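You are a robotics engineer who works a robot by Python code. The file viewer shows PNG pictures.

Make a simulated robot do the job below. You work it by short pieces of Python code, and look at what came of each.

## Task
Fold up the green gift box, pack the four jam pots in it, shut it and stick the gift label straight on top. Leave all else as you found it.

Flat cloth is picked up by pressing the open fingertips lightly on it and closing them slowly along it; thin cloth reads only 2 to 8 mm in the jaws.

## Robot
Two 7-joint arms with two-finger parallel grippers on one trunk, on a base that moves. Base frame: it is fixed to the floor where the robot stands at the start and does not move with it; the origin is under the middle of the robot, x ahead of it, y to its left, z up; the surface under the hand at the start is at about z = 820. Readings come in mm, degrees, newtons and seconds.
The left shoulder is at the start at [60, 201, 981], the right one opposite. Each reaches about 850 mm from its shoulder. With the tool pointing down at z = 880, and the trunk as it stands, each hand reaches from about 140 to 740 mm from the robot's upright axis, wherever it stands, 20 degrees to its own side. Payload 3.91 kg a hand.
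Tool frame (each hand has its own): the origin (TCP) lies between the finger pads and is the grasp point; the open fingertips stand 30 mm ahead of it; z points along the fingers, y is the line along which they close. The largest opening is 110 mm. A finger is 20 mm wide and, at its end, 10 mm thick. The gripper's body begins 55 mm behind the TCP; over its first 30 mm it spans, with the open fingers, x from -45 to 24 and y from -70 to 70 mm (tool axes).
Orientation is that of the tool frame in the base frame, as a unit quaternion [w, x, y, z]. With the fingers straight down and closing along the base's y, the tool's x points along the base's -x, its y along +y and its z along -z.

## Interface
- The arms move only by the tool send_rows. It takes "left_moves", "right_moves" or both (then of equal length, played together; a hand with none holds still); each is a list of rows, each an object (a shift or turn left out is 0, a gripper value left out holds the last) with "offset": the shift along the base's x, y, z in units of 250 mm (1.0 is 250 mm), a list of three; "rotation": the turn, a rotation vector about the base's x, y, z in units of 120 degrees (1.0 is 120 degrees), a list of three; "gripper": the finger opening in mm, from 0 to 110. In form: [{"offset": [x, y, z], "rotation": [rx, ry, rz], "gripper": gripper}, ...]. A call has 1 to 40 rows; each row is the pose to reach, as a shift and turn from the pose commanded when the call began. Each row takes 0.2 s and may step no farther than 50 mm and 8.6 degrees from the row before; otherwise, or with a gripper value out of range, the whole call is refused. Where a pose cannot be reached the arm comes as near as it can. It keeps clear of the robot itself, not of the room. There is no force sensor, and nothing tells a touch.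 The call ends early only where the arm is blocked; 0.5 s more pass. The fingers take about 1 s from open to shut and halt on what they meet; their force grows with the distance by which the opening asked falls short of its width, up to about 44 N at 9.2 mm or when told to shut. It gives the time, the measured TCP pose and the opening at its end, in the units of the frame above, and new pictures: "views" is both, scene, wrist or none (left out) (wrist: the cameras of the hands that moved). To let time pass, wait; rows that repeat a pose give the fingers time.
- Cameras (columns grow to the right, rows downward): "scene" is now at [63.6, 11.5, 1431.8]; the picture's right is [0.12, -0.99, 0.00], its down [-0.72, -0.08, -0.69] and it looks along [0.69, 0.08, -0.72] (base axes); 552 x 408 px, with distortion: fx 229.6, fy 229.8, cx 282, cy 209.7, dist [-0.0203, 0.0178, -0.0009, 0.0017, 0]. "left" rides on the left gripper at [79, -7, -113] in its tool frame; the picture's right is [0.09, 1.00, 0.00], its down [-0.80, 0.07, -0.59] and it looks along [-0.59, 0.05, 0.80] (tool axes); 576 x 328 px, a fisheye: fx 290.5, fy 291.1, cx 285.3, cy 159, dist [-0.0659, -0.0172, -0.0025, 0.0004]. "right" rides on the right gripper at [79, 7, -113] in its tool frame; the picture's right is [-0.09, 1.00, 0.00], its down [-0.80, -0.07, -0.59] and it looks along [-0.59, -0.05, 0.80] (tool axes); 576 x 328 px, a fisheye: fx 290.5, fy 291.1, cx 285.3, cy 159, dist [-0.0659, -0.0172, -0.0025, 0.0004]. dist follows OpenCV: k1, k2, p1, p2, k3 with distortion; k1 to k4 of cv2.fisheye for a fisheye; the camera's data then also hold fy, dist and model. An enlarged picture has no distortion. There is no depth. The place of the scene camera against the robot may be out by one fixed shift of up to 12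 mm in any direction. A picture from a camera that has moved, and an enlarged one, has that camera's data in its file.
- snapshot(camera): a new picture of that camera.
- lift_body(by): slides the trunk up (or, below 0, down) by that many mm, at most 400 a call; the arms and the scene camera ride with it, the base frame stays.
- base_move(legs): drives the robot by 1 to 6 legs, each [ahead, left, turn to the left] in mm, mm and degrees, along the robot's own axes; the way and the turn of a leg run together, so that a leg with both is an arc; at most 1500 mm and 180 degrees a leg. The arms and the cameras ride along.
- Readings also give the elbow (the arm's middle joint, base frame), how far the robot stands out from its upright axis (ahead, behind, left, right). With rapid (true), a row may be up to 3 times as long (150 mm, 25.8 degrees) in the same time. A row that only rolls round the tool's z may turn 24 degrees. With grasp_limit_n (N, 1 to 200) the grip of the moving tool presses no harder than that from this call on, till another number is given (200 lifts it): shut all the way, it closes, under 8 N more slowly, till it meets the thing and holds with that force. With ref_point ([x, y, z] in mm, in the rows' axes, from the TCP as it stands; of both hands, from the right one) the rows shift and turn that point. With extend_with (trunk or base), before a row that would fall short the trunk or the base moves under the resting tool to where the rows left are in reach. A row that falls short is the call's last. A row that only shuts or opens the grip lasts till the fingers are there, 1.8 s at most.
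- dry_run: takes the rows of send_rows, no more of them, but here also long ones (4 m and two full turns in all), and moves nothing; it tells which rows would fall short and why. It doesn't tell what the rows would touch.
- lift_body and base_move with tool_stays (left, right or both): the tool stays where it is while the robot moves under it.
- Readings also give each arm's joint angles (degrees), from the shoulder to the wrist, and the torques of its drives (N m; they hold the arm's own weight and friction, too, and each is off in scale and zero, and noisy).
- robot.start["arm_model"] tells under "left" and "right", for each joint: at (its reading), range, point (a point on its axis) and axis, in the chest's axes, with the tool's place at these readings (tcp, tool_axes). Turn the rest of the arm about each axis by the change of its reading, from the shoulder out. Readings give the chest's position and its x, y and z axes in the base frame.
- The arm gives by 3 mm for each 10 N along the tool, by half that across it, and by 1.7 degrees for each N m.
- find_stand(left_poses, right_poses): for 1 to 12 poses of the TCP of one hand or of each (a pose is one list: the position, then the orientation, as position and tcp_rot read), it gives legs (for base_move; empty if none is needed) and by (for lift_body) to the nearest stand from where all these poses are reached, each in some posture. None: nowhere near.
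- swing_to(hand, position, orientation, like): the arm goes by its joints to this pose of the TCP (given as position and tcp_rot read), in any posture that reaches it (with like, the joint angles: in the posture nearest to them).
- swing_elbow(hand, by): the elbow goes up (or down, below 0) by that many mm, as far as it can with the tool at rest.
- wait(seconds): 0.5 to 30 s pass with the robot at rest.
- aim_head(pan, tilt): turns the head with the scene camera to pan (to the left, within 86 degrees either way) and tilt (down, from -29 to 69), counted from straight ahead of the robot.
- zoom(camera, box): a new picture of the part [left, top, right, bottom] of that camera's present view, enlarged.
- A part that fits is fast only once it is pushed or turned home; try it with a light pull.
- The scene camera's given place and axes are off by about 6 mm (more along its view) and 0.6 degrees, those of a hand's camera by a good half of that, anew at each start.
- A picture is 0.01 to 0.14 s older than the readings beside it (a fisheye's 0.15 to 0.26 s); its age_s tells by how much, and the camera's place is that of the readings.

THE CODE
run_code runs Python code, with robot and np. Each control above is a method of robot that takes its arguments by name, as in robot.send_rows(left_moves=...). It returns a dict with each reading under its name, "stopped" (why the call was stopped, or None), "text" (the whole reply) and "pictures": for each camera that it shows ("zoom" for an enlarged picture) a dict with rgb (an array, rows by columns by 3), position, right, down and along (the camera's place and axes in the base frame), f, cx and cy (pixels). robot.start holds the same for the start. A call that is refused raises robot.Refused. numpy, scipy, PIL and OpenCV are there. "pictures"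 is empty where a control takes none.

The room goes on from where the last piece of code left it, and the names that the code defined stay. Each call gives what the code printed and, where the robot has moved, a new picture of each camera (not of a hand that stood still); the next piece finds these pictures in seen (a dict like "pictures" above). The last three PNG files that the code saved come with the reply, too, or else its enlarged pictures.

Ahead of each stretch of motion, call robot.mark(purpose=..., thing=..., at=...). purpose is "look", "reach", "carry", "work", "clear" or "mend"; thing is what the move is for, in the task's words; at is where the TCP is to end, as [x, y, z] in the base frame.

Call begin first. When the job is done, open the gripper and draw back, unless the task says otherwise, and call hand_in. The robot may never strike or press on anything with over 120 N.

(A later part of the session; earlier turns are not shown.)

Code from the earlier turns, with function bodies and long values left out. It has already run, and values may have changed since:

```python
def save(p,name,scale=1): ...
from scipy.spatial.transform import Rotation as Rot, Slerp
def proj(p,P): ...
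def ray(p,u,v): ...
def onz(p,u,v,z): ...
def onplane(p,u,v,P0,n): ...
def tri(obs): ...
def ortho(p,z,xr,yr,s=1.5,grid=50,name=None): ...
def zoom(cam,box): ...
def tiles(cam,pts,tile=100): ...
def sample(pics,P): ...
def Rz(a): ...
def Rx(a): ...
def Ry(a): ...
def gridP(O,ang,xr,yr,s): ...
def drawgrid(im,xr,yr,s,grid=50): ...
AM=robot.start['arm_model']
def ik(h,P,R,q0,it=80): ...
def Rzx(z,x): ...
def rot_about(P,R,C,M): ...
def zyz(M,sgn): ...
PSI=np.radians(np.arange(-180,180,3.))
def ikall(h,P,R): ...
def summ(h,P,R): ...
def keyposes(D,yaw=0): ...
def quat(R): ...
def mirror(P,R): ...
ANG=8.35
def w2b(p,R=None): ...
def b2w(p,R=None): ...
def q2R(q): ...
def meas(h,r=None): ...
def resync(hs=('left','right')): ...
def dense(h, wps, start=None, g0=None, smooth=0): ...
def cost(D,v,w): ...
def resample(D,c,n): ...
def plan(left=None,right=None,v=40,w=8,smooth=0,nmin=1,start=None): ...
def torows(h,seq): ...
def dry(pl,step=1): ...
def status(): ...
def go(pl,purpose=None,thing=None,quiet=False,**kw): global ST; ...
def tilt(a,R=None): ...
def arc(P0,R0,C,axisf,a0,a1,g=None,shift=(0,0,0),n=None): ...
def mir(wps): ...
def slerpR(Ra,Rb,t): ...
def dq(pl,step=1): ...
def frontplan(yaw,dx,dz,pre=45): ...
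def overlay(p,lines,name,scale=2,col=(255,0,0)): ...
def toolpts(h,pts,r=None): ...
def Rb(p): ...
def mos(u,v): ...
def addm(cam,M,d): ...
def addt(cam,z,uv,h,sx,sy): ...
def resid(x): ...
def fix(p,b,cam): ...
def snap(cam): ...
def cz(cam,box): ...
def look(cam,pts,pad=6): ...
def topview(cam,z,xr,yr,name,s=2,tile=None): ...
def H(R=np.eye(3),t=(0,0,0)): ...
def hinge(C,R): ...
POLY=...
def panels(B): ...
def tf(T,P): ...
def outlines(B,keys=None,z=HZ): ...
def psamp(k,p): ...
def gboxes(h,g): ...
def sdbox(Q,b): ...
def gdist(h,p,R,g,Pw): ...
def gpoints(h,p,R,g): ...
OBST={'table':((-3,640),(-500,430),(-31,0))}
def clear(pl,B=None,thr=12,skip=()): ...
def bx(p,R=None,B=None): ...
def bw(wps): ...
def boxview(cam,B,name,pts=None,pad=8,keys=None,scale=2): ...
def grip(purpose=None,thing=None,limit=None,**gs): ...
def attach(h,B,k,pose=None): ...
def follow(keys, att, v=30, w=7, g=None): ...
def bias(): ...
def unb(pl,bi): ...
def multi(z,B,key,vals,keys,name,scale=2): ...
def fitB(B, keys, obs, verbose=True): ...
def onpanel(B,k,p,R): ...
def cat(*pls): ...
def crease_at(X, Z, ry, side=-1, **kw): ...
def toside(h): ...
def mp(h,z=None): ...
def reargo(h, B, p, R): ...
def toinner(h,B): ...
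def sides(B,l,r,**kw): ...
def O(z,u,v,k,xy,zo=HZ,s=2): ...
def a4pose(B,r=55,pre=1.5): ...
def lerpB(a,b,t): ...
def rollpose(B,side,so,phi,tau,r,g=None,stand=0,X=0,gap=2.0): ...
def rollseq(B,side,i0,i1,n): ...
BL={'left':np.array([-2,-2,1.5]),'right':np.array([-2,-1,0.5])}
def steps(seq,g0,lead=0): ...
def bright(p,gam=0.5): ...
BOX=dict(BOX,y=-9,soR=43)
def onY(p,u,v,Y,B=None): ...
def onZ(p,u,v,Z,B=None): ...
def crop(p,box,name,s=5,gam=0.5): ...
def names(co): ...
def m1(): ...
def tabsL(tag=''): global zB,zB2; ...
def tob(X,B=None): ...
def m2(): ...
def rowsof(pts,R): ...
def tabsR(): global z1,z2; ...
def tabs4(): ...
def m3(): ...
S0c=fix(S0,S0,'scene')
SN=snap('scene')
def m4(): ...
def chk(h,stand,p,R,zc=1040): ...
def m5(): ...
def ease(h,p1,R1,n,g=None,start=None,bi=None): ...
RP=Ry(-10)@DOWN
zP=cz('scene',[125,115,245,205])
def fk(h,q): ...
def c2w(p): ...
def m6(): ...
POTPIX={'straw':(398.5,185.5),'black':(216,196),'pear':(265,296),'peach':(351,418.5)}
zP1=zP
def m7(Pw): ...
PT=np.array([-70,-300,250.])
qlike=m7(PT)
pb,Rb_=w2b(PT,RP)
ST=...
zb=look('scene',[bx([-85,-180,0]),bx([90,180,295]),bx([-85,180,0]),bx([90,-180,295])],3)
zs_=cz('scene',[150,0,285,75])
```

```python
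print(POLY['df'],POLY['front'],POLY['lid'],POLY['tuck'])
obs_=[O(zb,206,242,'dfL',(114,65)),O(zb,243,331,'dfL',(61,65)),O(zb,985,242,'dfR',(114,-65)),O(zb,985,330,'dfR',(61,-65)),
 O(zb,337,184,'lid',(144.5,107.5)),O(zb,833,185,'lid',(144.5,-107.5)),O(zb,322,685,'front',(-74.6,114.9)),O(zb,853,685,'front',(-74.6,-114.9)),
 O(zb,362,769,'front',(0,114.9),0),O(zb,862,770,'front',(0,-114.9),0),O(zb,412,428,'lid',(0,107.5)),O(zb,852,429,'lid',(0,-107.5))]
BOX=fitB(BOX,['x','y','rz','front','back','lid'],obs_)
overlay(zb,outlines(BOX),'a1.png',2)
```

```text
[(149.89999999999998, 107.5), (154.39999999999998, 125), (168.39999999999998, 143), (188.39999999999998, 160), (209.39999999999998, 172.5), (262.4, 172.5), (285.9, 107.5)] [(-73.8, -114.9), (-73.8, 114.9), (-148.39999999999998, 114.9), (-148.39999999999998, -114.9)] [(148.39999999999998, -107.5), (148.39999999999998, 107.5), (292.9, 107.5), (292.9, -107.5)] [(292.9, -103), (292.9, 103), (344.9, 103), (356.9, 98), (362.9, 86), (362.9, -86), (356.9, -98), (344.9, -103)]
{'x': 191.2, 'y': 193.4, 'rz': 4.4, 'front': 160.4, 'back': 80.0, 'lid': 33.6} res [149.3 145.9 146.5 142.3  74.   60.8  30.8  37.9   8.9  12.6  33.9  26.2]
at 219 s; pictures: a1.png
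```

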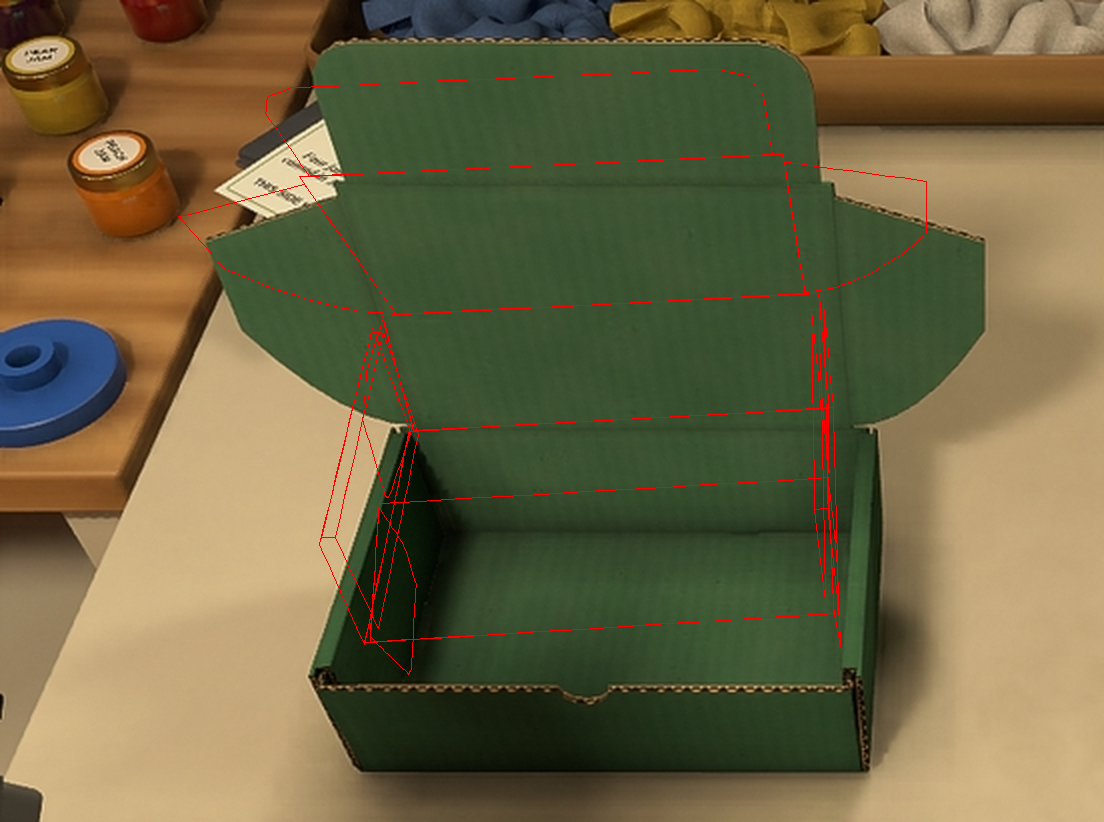

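```python
BOX.update(x=104,y=170,rz=0,front=85.5,back=87,lid=0)
obs_=[O(zb,206,242,'dfL',(262.4,172.5)),O(zb,243,331,'dfL',(209.4,172.5)),O(zb,985,242,'dfR',(262.4,-172.5)),O(zb,985,330,'dfR',(209.4,-172.5)),
 O(zb,337,184,'lid',(292.9,107.5)),O(zb,833,185,'lid',(292.9,-107.5)),O(zb,322,685,'front',(-148.4,114.9)),O(zb,853,685,'front',(-148.4,-114.9)),
 O(zb,362,769,'front',(-73.8,114.9),0),O(zb,862,770,'front',(-73.8,-114.9),0),O(zb,412,428,'lid',(148.4,107.5)),O(zb,852,429,'lid',(148.4,-107.5))]
BOX=fitB(BOX,['x','y','rz','front','back','lid'],obs_)
overlay(zb,outlines(BOX),'a1.png',2)
```

```text
{'x': 108.6, 'y': 170.2, 'rz': 0.0, 'front': 85.1, 'back': 88.9, 'lid': -1.0} res [0.5 1.2 0.8 1.4 1.1 0.6 1.5 1.  2.8 0.6 1.8 0.4]
at 219 s; pictures: a1.png
```

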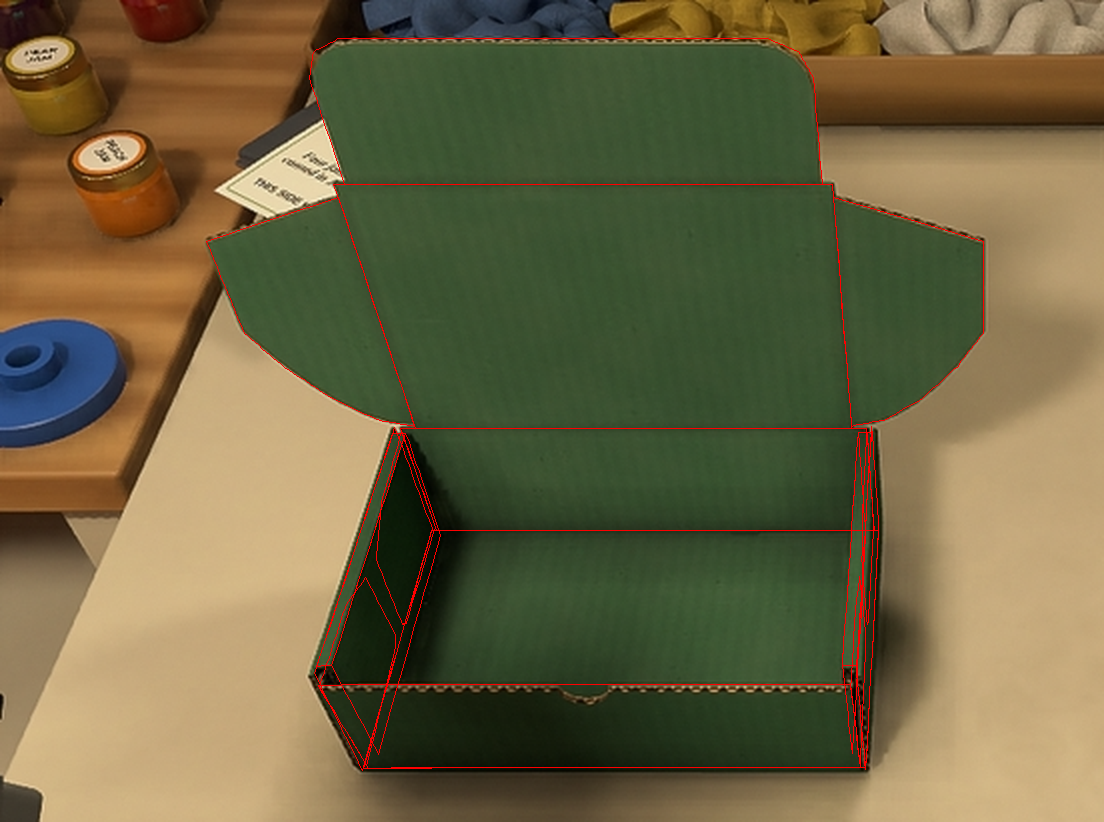

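```python
def rpose():
    x,y,h=ST['robot x, y, heading']; p_=b2w([x,y,820]); return np.array([p_[0],p_[1],h-ANG])
def legs_to(*tg):
    cur=rpose(); out=[]
    for t in tg:
        d=Rz(-cur[2])[:2,:2]@(np.array(t[:2],float)-cur[:2]); ph=np.radians(t[2]-cur[2])
        V=np.eye(2) if abs(ph)<1e-4 else np.array([[np.sin(ph),-(1-np.cos(ph))],[1-np.cos(ph),np.sin(ph)]])/ph
        a_=np.linalg.solve(V,d); out.append([round(float(a_[0]),1),round(float(a_[1]),1),round(float(np.degrees(ph)),1)]); cur=np.array(t,float)
    return out
lg=legs_to((-372,778,0),(-80,775,10)); print(rpose(),lg)
robot.mark(purpose='reach',thing='jam pots',at=[float(x) for x in w2b([379,551,250])])
ST=robot.base_move(legs=lg); print(ST['stopped'],ST['time_s'],rpose()); resync(); status()
```

```text
[-483.01    0.31   -0.15] [[110.0, 777.8, 0.2], [291.0, -28.5, 10.0]]
None 225.5 [-75.3  775.62   9.55]
left W [ 200.5 1120.4  262.2] err [0. 0. 0.] roterr [0. 0. 0.] open 23.8 q [-11, -21, -10, 124, -28, 54, 8] tq [-0.61, 0.13, 1.76, -6.54, -0.11, -0.36, 0.01]
right W [379.4 544.3 250.2] err [0. 0. 0.] roterr [0. 0. 0.] open 30.3 q [-70, 12, -83, 103, -6, 61, -10] tq [-2.86, 0.54, 0.94, -6.69, 0.0, -0.21, -0.08]
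at 226 s; pictures: scene, right, left
```

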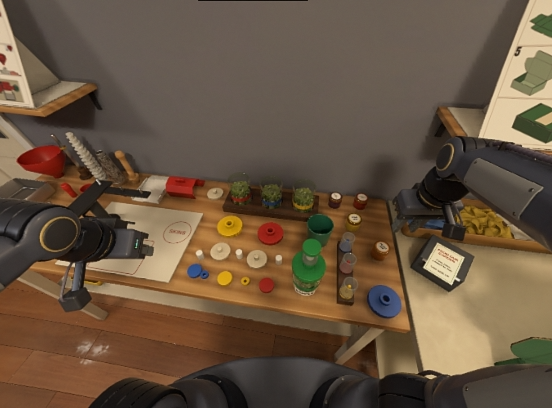

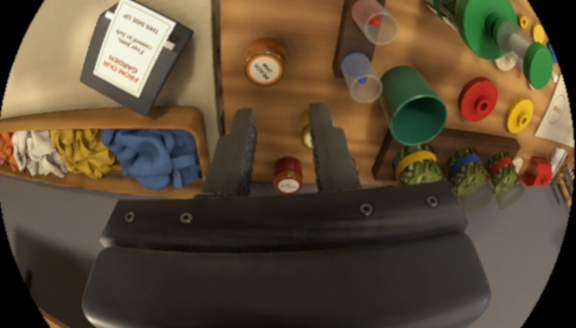

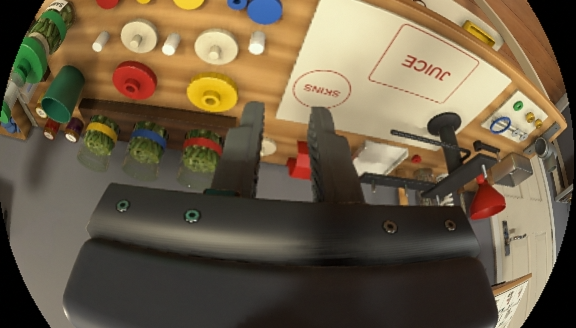

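```python
zP2=cz('scene',[300,180,410,300]); save(zP2,'a1.png',2)
zH=cz('right',[235,25,345,200]); save(zH,'a2.png',2)
zLb=cz('right',[70,0,205,120]); save(zLb,'a3.png',2)
zLs=cz('scene',[405,232,480,296])
```

```text
at 226 s; pictures: a1.png, a2.png, a3.png
```

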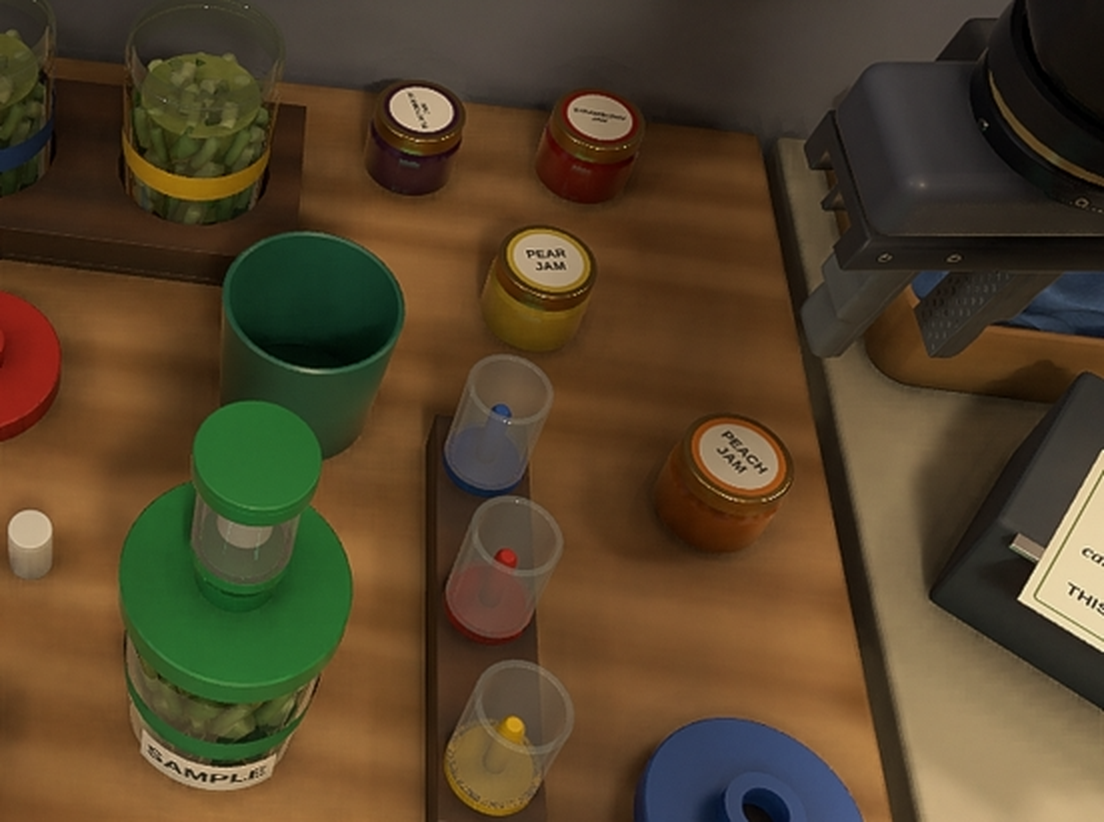

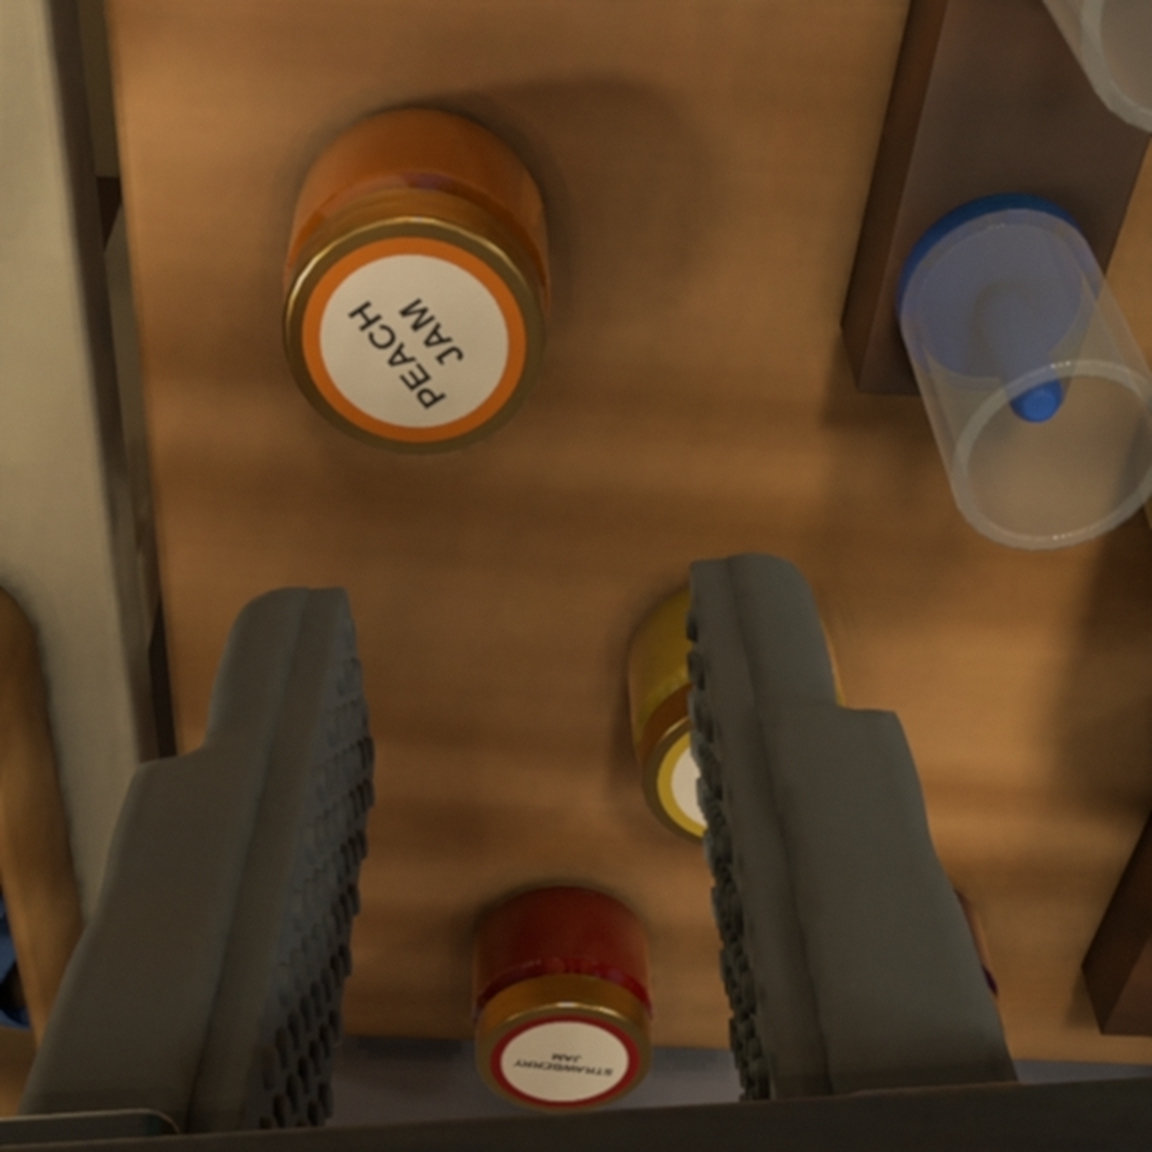

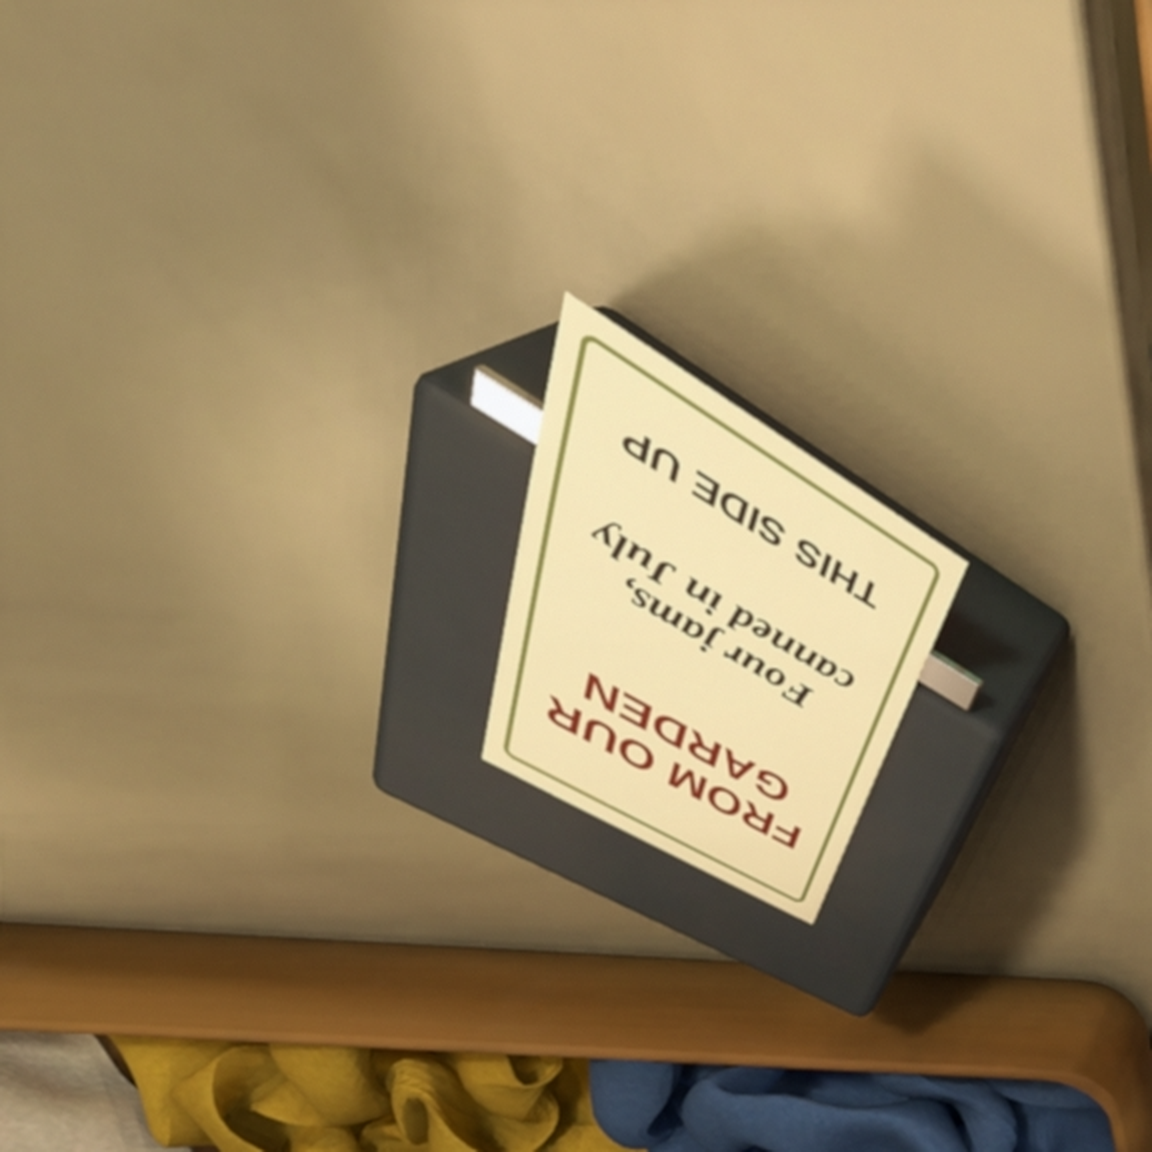

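```python
def o2(z,u,v): return (z,(u+.5)/2-.5,(v+.5)/2-.5)
def T3(n,*ob):
    X,r=tri([o2(*o) for o in ob]); print(n,np.round(b2w(X),1),r); return b2w(X)
def m8():
    T3('peach s2+h',(zP2,741,454),(zH,414,340)); T3('peach s1+s2',(zP1,351,418.5),(zP2,741,454)); T3('peach s1+h',(zP1,351,418.5),(zH,414,340))
    T3('straw s2+h',(zP2,599,116),(zH,564,1060)); T3('straw s1+s2',(zP1,398.5,185.5),(zP2,599,116))
    T3('pear s1+s2',(zP1,265,296),(zP2,549,259)); T3('black s1+s2',(zP1,216,196),(zP2,422,108))
    T3('blue tube top',(zP2,511,391),(zH,1058,457)); T3('blue tube top s1',(zP2,511,391),(zP1,72,354))
    T3('red tube top',(zP2,520,536),(zP1,2,458))
    for h in (42,45): 
        a_=onz(zH,284/2,333/2,820+h); b_=onz(zH,545/2,333/2,820+h); print('cap dia',h,np.round(np.linalg.norm(a_-b_),1))
    print('peach foot',np.round(b2w(onz(zH,420/2,110/2,822)),1))
    print('cup rim',[np.round(b2w(onz(zP2,313/2,302/2,820+h))).tolist() for h in (80,100,120)],'foot',np.round(b2w(onz(zP2,345/2,440/2,820))))
    print('bean glass',[np.round(b2w(onz(zP2,206/2,25/2,820+h))).tolist() for h in (80,100,120)],'rack corner',np.round(b2w(onz(zP2,305/2,107/2,845))))
m8()
save(zLs,'a1.png',2)
zC=cz('right',[330,0,470,205]); save(zC,'a2.png',2)
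```

```text
peach s2+h [449.2 531.4  46.5] [0.4 0.4]
peach s1+s2 [448.7 531.4  46.5] [0.1 0.1]
peach s1+h [449.7 531.7  46. ] [0.3 0.3]
straw s2+h [669.5 580.5  43.7] [0.9 0.9]
straw s1+s2 [667.7 581.   44.8] [0.5 0.5]
pear s1+s2 [555.4 613.8  46.2] [0.5 0.5]
black s1+s2 [656.9 679.4  45.1] [0.1 0.1]
blue tube top [440.6 645.1  84.9] [1.6 1.6]
blue tube top s1 [438.5 644.7  88.5] [2.2 2.2]
red tube top [363.4 643.8  86.9] [0.3 0.3]
cap dia 42 49.9
cap dia 45 49.4
peach foot [425.2 530.6   2. ]
cup rim [[479.0, 735.0, 80.0], [463.0, 737.0, 100.0], [446.0, 738.0, 120.0]] foot [458. 708.   0.]
bean glass [[667.0, 805.0, 80.0], [644.0, 804.0, 100.0], [621.0, 803.0, 120.0]] rack corner [667. 743.  25.]
at 226 s; pictures: a1.png, a2.png
```

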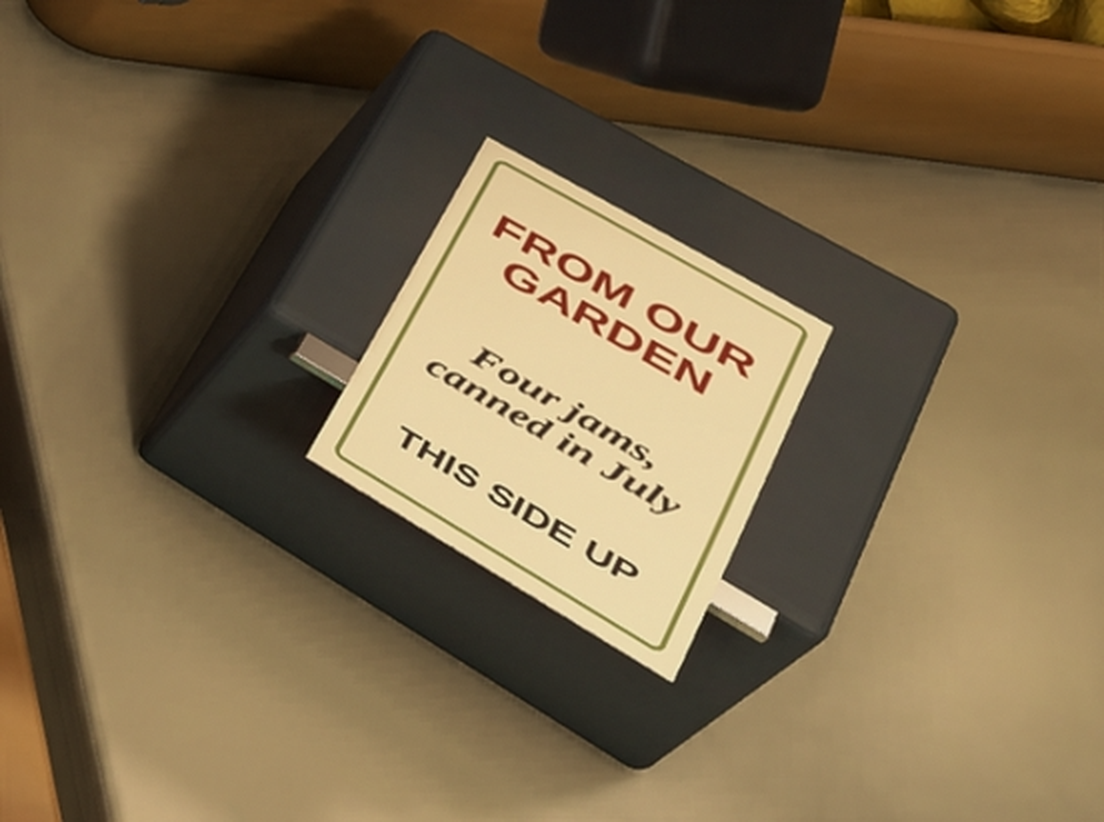

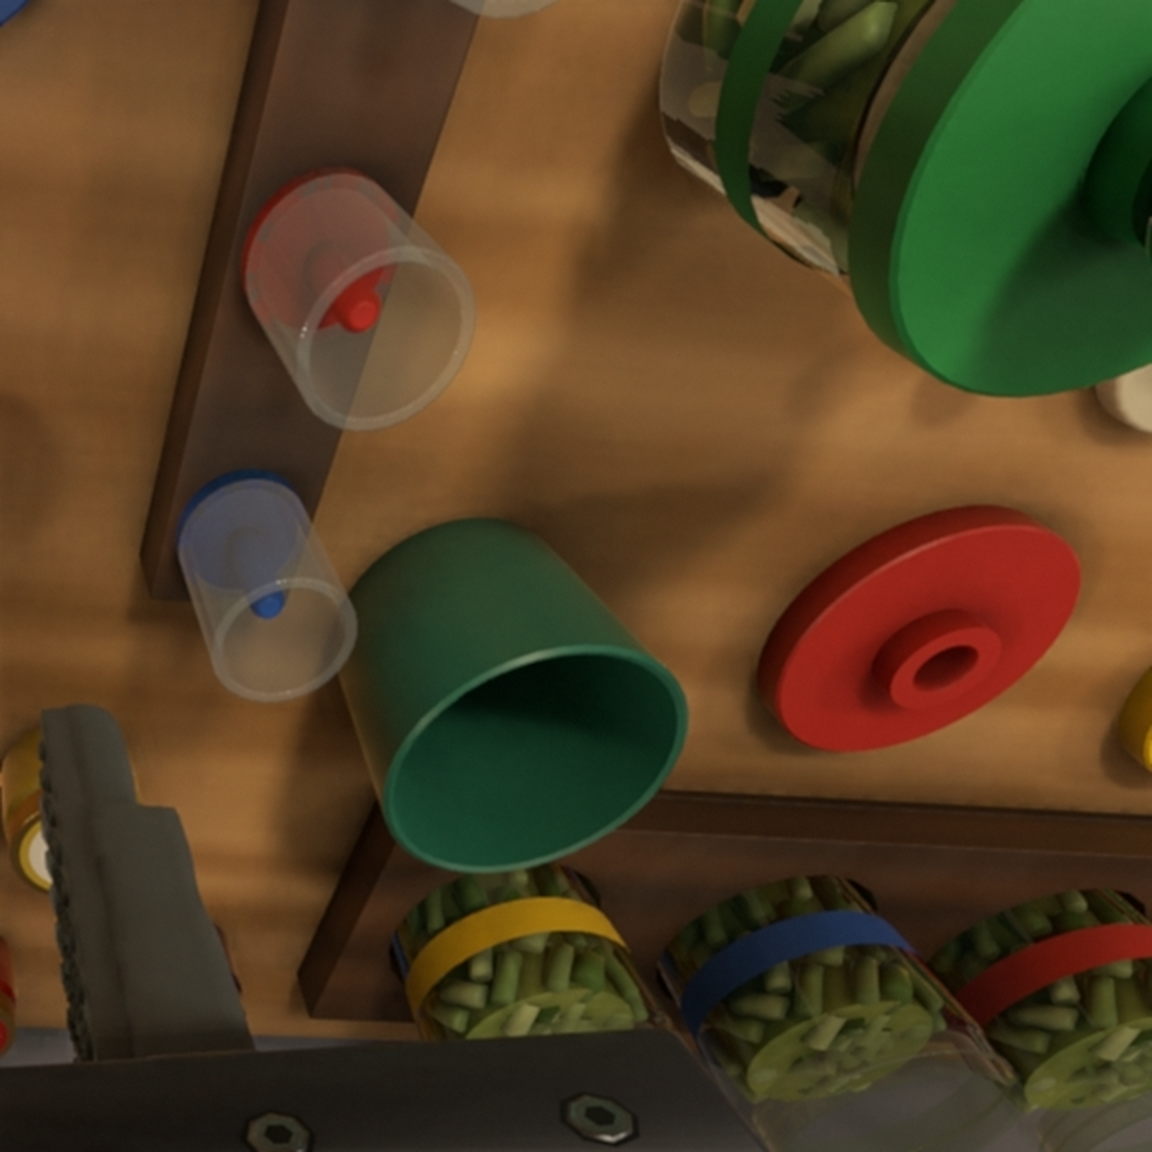

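```python
zG=cz('scene',[280,172,350,245]); save(zG,'a1.png',2)
def m9():
    L=[T3('lab TL',(zLs,486,137),(zLb,815,924)),T3('lab TR',(zLs,833,326),(zLb,481,760)),T3('lab BR',(zLs,674,682),(zLb,566,291)),T3('lab BL',(zLs,306,457),(zLb,970,564))]
    L=np.array(L); print('sides',[round(float(np.linalg.norm(L[i]-L[(i+1)%4])),1) for i in range(4)])
    ax=(L[0]+L[1]-L[2]-L[3])/2; print('axis yaw',np.degrees(np.arctan2(ax[1],ax[0])),'centre',L.mean(0))
    D=[T3('disp TL',(zLs,432,30),(zLb,868,1016)),T3('disp TR',(zLs,956,310),(zLb,376,785)),T3('disp BR',(zLs,826,638),(zLb,417,380)),T3('disp BL',(zLs,272,305),(zLb,1000,735)),T3('foot BL',(zLs,140,452),(zLb,1070,628)),T3('foot BR',(zLs,640,769),(zLb,605,307))]
    T3('bar L',(zLs,291,355),(zLb,984,683)); T3('bar R',(zLs,767,638),(zLb,477,368))
    T3('cup rim',(zP2,313,302),(zC,537,760))
    return L,np.array(D)
LAB,DISP=m9()
crop(S0c,(105,120,165,175),'a2.png',16,1.0)
```

```text
lab TL [486.4 361.9  54.5] [0.7 0.7]
lab TR [437.3 301.3  63.1] [0.8 0.8]
lab BR [337.3 368.8  66.1] [0. 0.]
lab BL [380.7 433.3  64.9] [0.7 0.7]
sides [78.5, 120.7, 77.7, 128.0]
axis yaw -34.051329069298596 centre [410.42 366.34  62.15]
disp TL [505.  377.5  71.7] [1. 1.]
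disp TR [443.9 274.7  66.9] [0.7 0.7]
disp BR [355.5 330.1  62.1] [0.3 0.3]
disp BL [419.8 431.9  65.7] [0.5 0.5]
foot BL [421.8 431.6  -8.9] [0.9 0.9]
foot BR [354.4 333.   -7.6] [0.2 0.2]
bar L [407.2 430.5  65.1] [0.7 0.7]
bar R [351.7 344.8  64.9] [0.2 0.2]
cup rim [478.1 735.5  82. ] [0.5 0.5]
at 226 s; pictures: a1.png, a2.png
```

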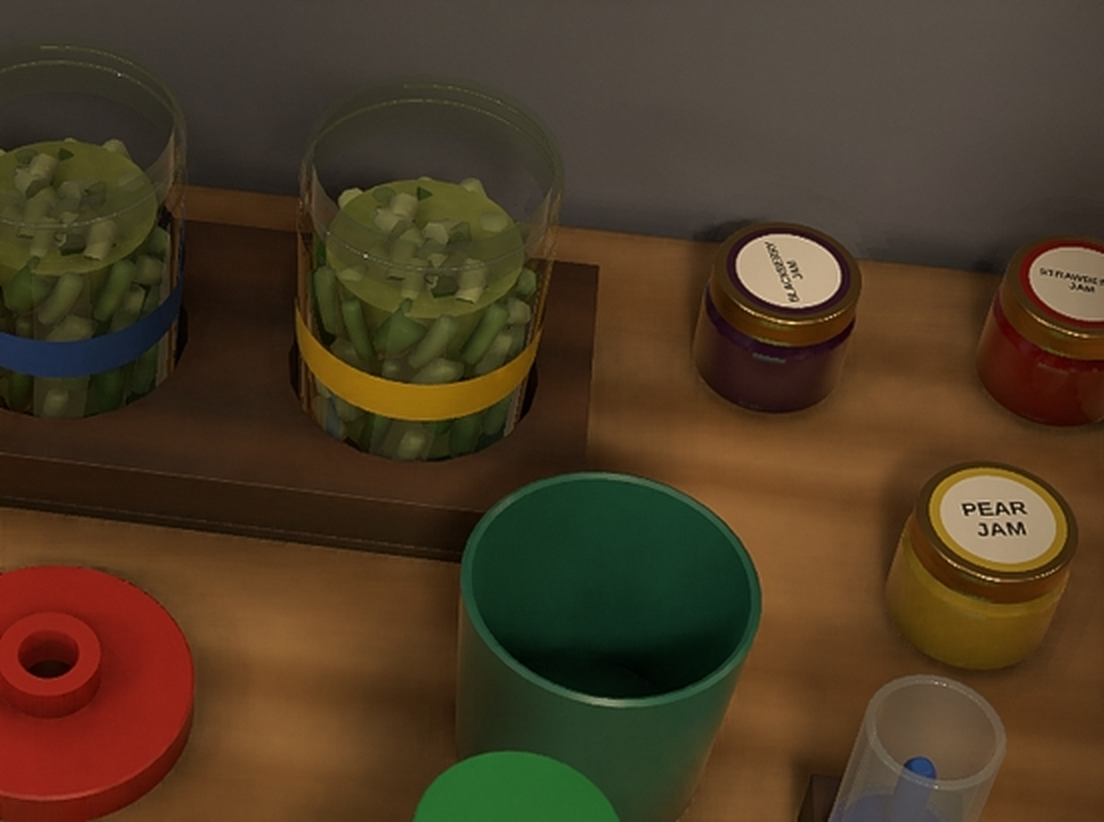

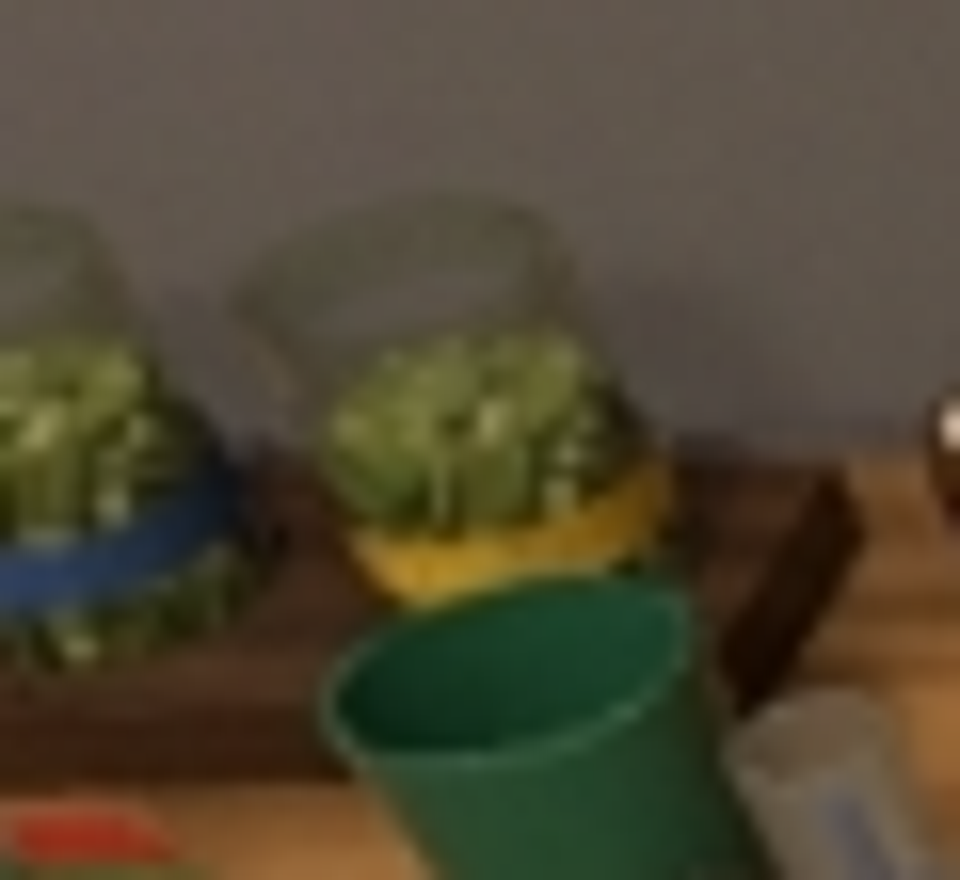

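```python
X_,r_=tri([o2(zG,432,180),(S0c,105+402/16-.5,120+280/16-.5)]); GL=b2w(X_); print(np.round(GL,1),r_)
print('rim right',np.round(b2w(onz(zG,564/2,190/2,820+GL[2])),1),'left',np.round(b2w(onz(zG,300/2,172/2,820+GL[2])),1))
print('sample jar top',[np.round(b2w(onz(zP2,257/2,453/2,820+h))).tolist() for h in (150,175,200,225)],'foot',np.round(b2w(onz(zP2,215/2,790/2,820))))
X_,r_=tri([o2(zP2,257,453),(S0c,178/2,323/2)]); print(np.round(b2w(X_)),r_)
```

```text
[605.  800.5 118.6] [3.2 3.2]
rim right [602.6 760.7 118.6] left [597.3 842.6 118.6]
sample jar top [[344.0, 758.0, 150.0], [328.0, 759.0, 175.0], [311.0, 761.0, 200.0], [295.0, 762.0, 225.0]] foot [270. 756.   0.]
[311. 761. 200.] [0.4 0.4]
at 226 s; pictures: none, as the robot has not moved
```

```python
SN2=snap('scene')
X_,r_=tri([(S0c,380/2,151/2),(SN2,436,113)]); print('shelf corner',np.round(b2w(X_)),r_)
X_,r_=tri([(S0c,380/2,151/2),(SN,315/2,150/2)]); print('shelf corner',np.round(b2w(X_)),r_)
OBST.update({'wood':((220,735),(470,2000),(-30,0)),'wall':((738,800),(-600,2000),(-800,1500)),'tubes':((255,466),(620,670),(0,89)),'cup':((430,526),(688,784),(0,100)),
 'beans':((555,650),(760,1100),(0,121)),'rack':((545,670),(741,1100),(0,28)),'jar':((262,360),(712,810),(0,202)),'disp':((335,508),(272,435),(0,70)),'tray':((528,740),(-500,445),(0,50)),'disc':((235,330),(480,575),(0,25))})
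POTS={'peach':np.array([449.2,531.5]),'pear':np.array([555.6,613.9]),'straw':np.array([667.6,580.6]),'black':np.array([656.8,679.4])}
GZ=38.
SLOT={'peach':(30,-48),'pear':(30,48),'straw':(-29,-48),'black':(-29,48)}
def potobst(skip):
    for n,c in POTS.items():
        OBST.pop(n,None)
        if n not in skip: OBST[n]=((c[0]-26,c[0]+26),(c[1]-26,c[1]+26),(0,46))
def slotp(n): return bx([SLOT[n][0],SLOT[n][1],GZ+2.5])
def carry_wps(n,g):
    c=POTS[n]; s=slotp(n)
    return [(np.r_[c,GZ+70],RP,g),(np.array([c[0]-60,c[1]-30,190]),RP,g),(np.array([250,440,275.]),RP,g),(np.array([125,350,275.]),RP,g),(np.array([min(s[0],112),max(s[1],170)+20,200]),RP,g),(np.r_[s[:2],135],RP,g)]
def m10(n):
    potobst([n]); c=POTS[n]
    pl=plan(right=[(np.r_[c,GZ+80],RP,72),(np.r_[c,GZ],RP,72)],smooth=25,v=36)
    pl=plan(right=carry_wps(n,72)+[(slotp(n),RP,72)],smooth=25,v=45,start=pl)
    print(len(pl['right']),dq(pl)); clear(pl,BOX,thr=25)
    st=rpose()
    for p_,R_,g_ in pl['right'][::3]: print(np.round(p_),chk('right',st,p_,R_).split('|')[0])
m10('peach')
```

```text
shelf corner [646. 483. 365.] [23.6 23.6]
shelf corner [511. 446. 377.] [2.1 2.1]
26 OK
clear(26 rows): right-wood 6.7@6; right-body-lid 10.1@25; right-body-tuck 22.3@23; right-body-dfR 10.2@25; right-wrist-lid 20.2@25; right-wrist-tuck 24.8@24; right-f--reR 15.6@25; right-f--soR 17.9@25; right-f--ssR 11.7@25; right-f--siR 11.7@25; right-table 9.2@25; right-f+-base 6.7@25; right-f--base 6.7@25; right-body-soR 16.3@25; right-body-ssR 13.0@25; right-body-siR 13.0@25
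[395. 542. 221.] b0 psi -27..105 best -27 m48 [-60, 40, -97, 104, 32, 63, -42] 
[438. 534. 134.] b0 psi -27..114 best -27 m49 [-41, 45, -78, 103, 38, 50, -39] 
[449. 532.  38.] b0 psi -27..126 best -27 m48 [-28, 52, -65, 104, 50, 38, -47] 
[410. 512. 161.] b0 psi -27..111 best -27 m46 [-46, 42, -87, 106, 36, 53, -41] 
[311. 467. 238.] b0 psi -27..105 best -21 m26 [-71, 35, -120, 113, 25, 63, -47] 
[201. 405. 275.] b2 psi -27..105 best -9 m36 [92, -33, 25, 115, 15, 72, -61] 
[122. 307. 255.] b2 psi -18..108 best 3 m41 [83, -21, 0, 110, 8, 68, -77] 
[117. 188. 193.] b0 psi -27..0 best -3 m52 [38, 3, -54, 95, 14, 63, -88] 
[139. 122.  85.] b0 psi -27..126 best -12 m60 [68, 23, -29, 86, 27, 55, -97]
at 226 s; pictures: scene
```

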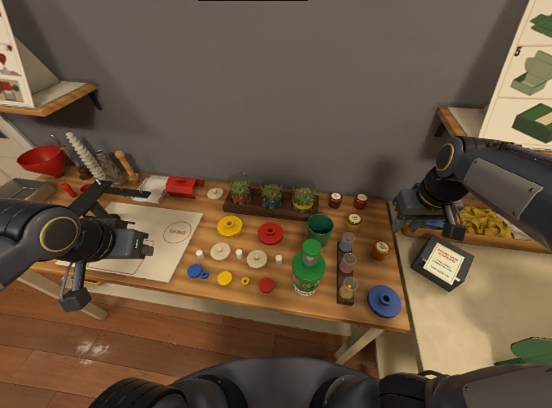

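```python
zSh=cz('scene',[420,90,500,150]); save(zSh,'a1.png',2)
crop(S0c,(180,60,230,95),'a2.png',16,1.0)
```

```text
at 226 s; pictures: a1.png, a2.png
```

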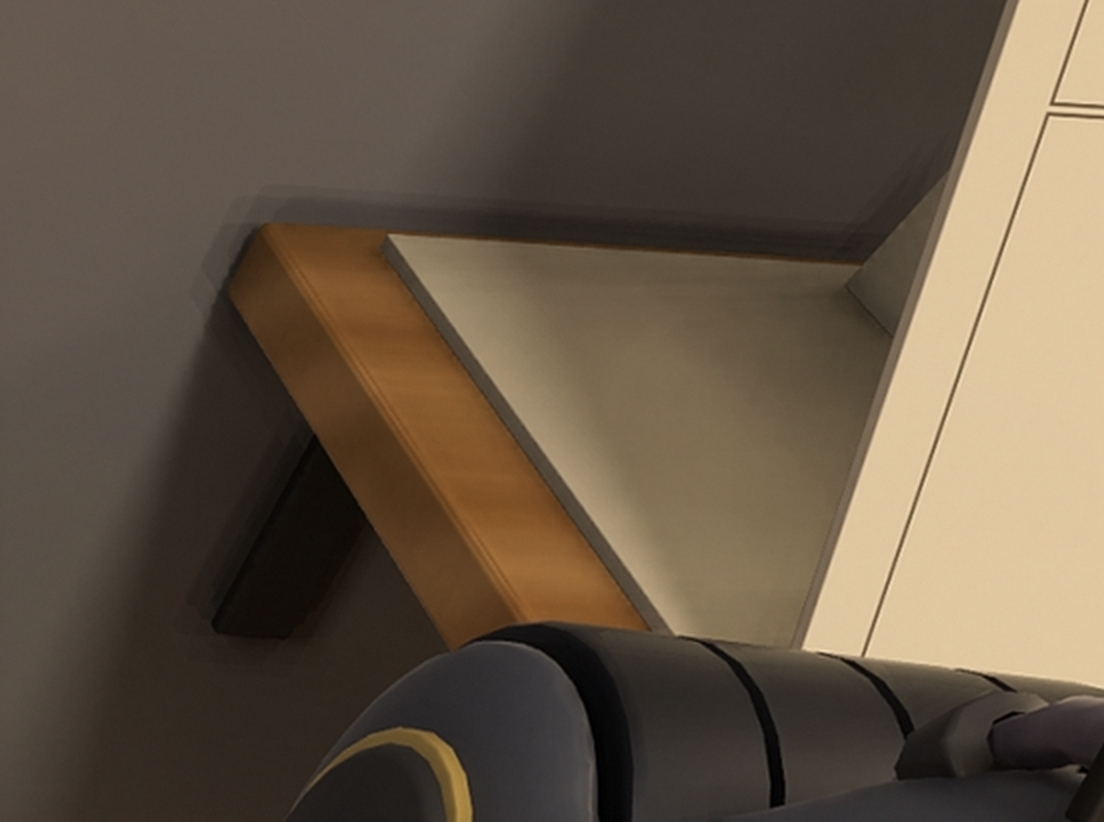

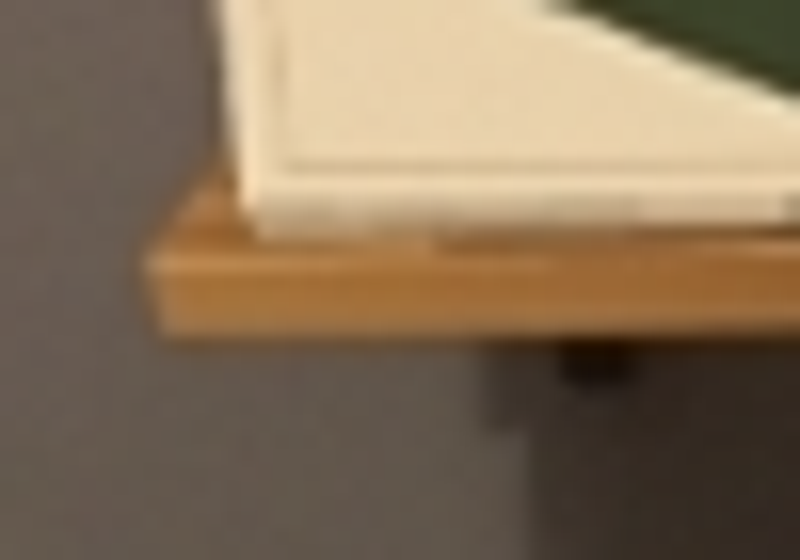

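```python
def onX(z,u,v,X):
    o=b2w(np.array(z['position'])); d=b2w(np.array(z['position'])+ray(z,u,v))-o; return o+d*(X-o[0])/d[0]
cS=onX(zSh,268/2,224/2,738); print('back corner',np.round(cS))
print('edge at same height',np.round(b2w(onz(zSh,520/2,620/2,820+cS[2]))),'front corner',np.round(b2w(onz(S0c,180+145/16-.5,60+258/16-.5,820+cS[2]))))
print('sheet edge',np.round(onX(zSh,1010/2,0,560)),np.round(onX(zSh,795/2,645/2,540)))
```

```text
back corner [738. 441. 370.]
edge at same height [576. 442. 370.] front corner [542. 461. 370.]
sheet edge [560. 439. 482.] [540. 421. 388.]
at 226 s; pictures: none, as the robot has not moved
```

```python
OBST['shelf']=((535,740),(-60,462),(300,900))
def carry_wps(n,g):
    c=POTS[n]; s=slotp(n)
    return [(np.r_[c,GZ+70],RP,g),(np.array([c[0]-70,min(c[1]-10,620),190]),RP,g),(np.array([250,440,272.]),RP,g),(np.array([122,350,272.]),RP,g),(np.array([min(s[0],112),max(s[1],170)+20,200]),RP,g),(np.r_[s[:2],135],RP,g)]
def setg(pl,h,g,i0=0,i1=None):
    pl[h]=[(p,R,g if (i>=i0 and (i1 is None or i<i1)) else gg) for i,(p,R,gg) in enumerate(pl[h])]; return pl
def tail(pl,h,p,R,ds,g):
    # last rows: remaining distances ds (mm) above the goal, slowing down
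    pl[h]=pl[h]+[(np.array(p,float)+[0,0,d],R,g) for d in ds]; return pl
BL['right']=np.array([-1.5,-0.8,1.0])
c_=POTS['peach']; potobst(['peach'])
pl=plan(right=[(np.r_[c_,GZ+90],RP,72),(np.r_[c_,GZ+45],RP,72)],smooth=25,v=40); setg(pl,'right',72); tail(pl,'right',np.r_[c_,GZ],RP,(20,6,0),72)
print(dq(pl),len(pl['right'])); clear(pl,BOX,thr=20)
go(unb(pl,BL),'reach','peach jam pot')
grip('reach','peach jam pot',limit=22,right=0)
```

```text
OK 8
clear(8 rows): right-wood 6.7@7
t 227.5 chest [222.6, 629.6, 1040.3]
left W [ 200.3 1120.4  262.4] err [-0.2 -0.1  0.2] roterr [0.1 0.  0.1] open 23.8 q [-11, -22, -10, 124, -28, 54, 8] tq [-0.54, 0.46, 1.85, -6.42, -0.16, -0.35, 0.03]
right W [451.8 533.6  36.1] err [ 1.1  1.3 -0.9] roterr [-0.1 -0.2  0.1] open 72.5 q [-19, 42, -47, 104, 25, 30, -28] tq [-5.18, -11.64, -0.82, -4.06, 0.07, -0.31, -0.05]
t 229.1 chest [222.5, 629.7, 1040.3]
left W [ 200.3 1120.4  262.3] err [-0.2 -0.1  0.1] roterr [0.1 0.  0.1] open 23.8 q [-11, -21, -10, 124, -28, 54, 8] tq [-0.63, -0.06, 1.87, -6.31, -0.13, -0.36, 0.0]
right W [451.9 532.8  37.8] err [1.2 0.5 0.8] roterr [-0.  -0.  -0.1] open 51.5 q [-19, 42, -48, 104, 24, 30, -27] tq [-4.59, -10.26, -0.82, -3.9, -0.06, 0.03, 0.01]
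at 229 s; pictures: scene, right
```

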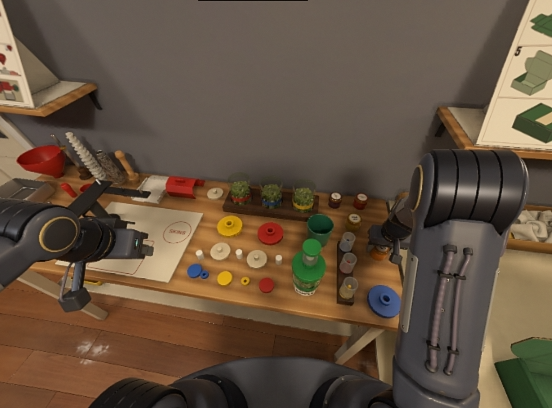

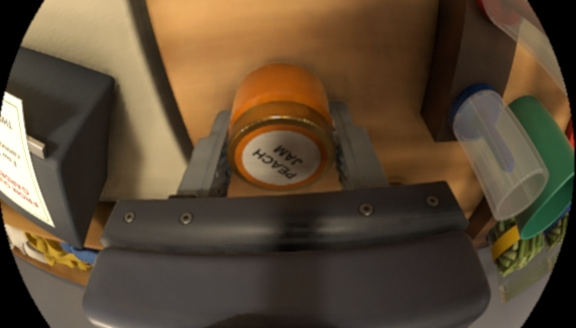

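```python
BL['right']=np.array([0.6,0.3,0.8])
def inhand(n):
    return POTS[n]-meas('right')[0][:2]
off=inhand('peach'); print(off)
wp=carry_wps('peach',0); wp[-1]=(wp[-1][0]-np.r_[off,0],RP,0)
pl=plan(right=wp,smooth=25,v=44)
print(dq(pl),len(pl['right']))
go(unb(pl,BL),'carry','peach jam pot')
ST=robot.wait(seconds=0.5) if False else ST
z=snap('right'); overlay(z,outlines(BOX),'a1.png',2)
```

```text
[-2.72 -1.29]
OK 18
t 235.5 chest [223.1, 629.5, 1040.0]
left W [ 200.5 1118.9  260.8] err [-0.  -1.5 -1.4] roterr [0.1 0.  0.1] open 23.8 q [-11, -21, -10, 124, -28, 54, 8] tq [-0.66, 0.2, 1.85, -6.31, -0.13, -0.37, 0.0]
right W [141.3 121.4 134.6] err [ 0.5 -1.8  0.4] roterr [-0.  -0.  -0.1] open 51.5 q [50, 23, -53, 84, 35, 64, -101] tq [-0.86, -13.39, -1.74, -5.27, 0.23, -0.08, -0.09]
at 236 s; pictures: scene, right, a1.png
```

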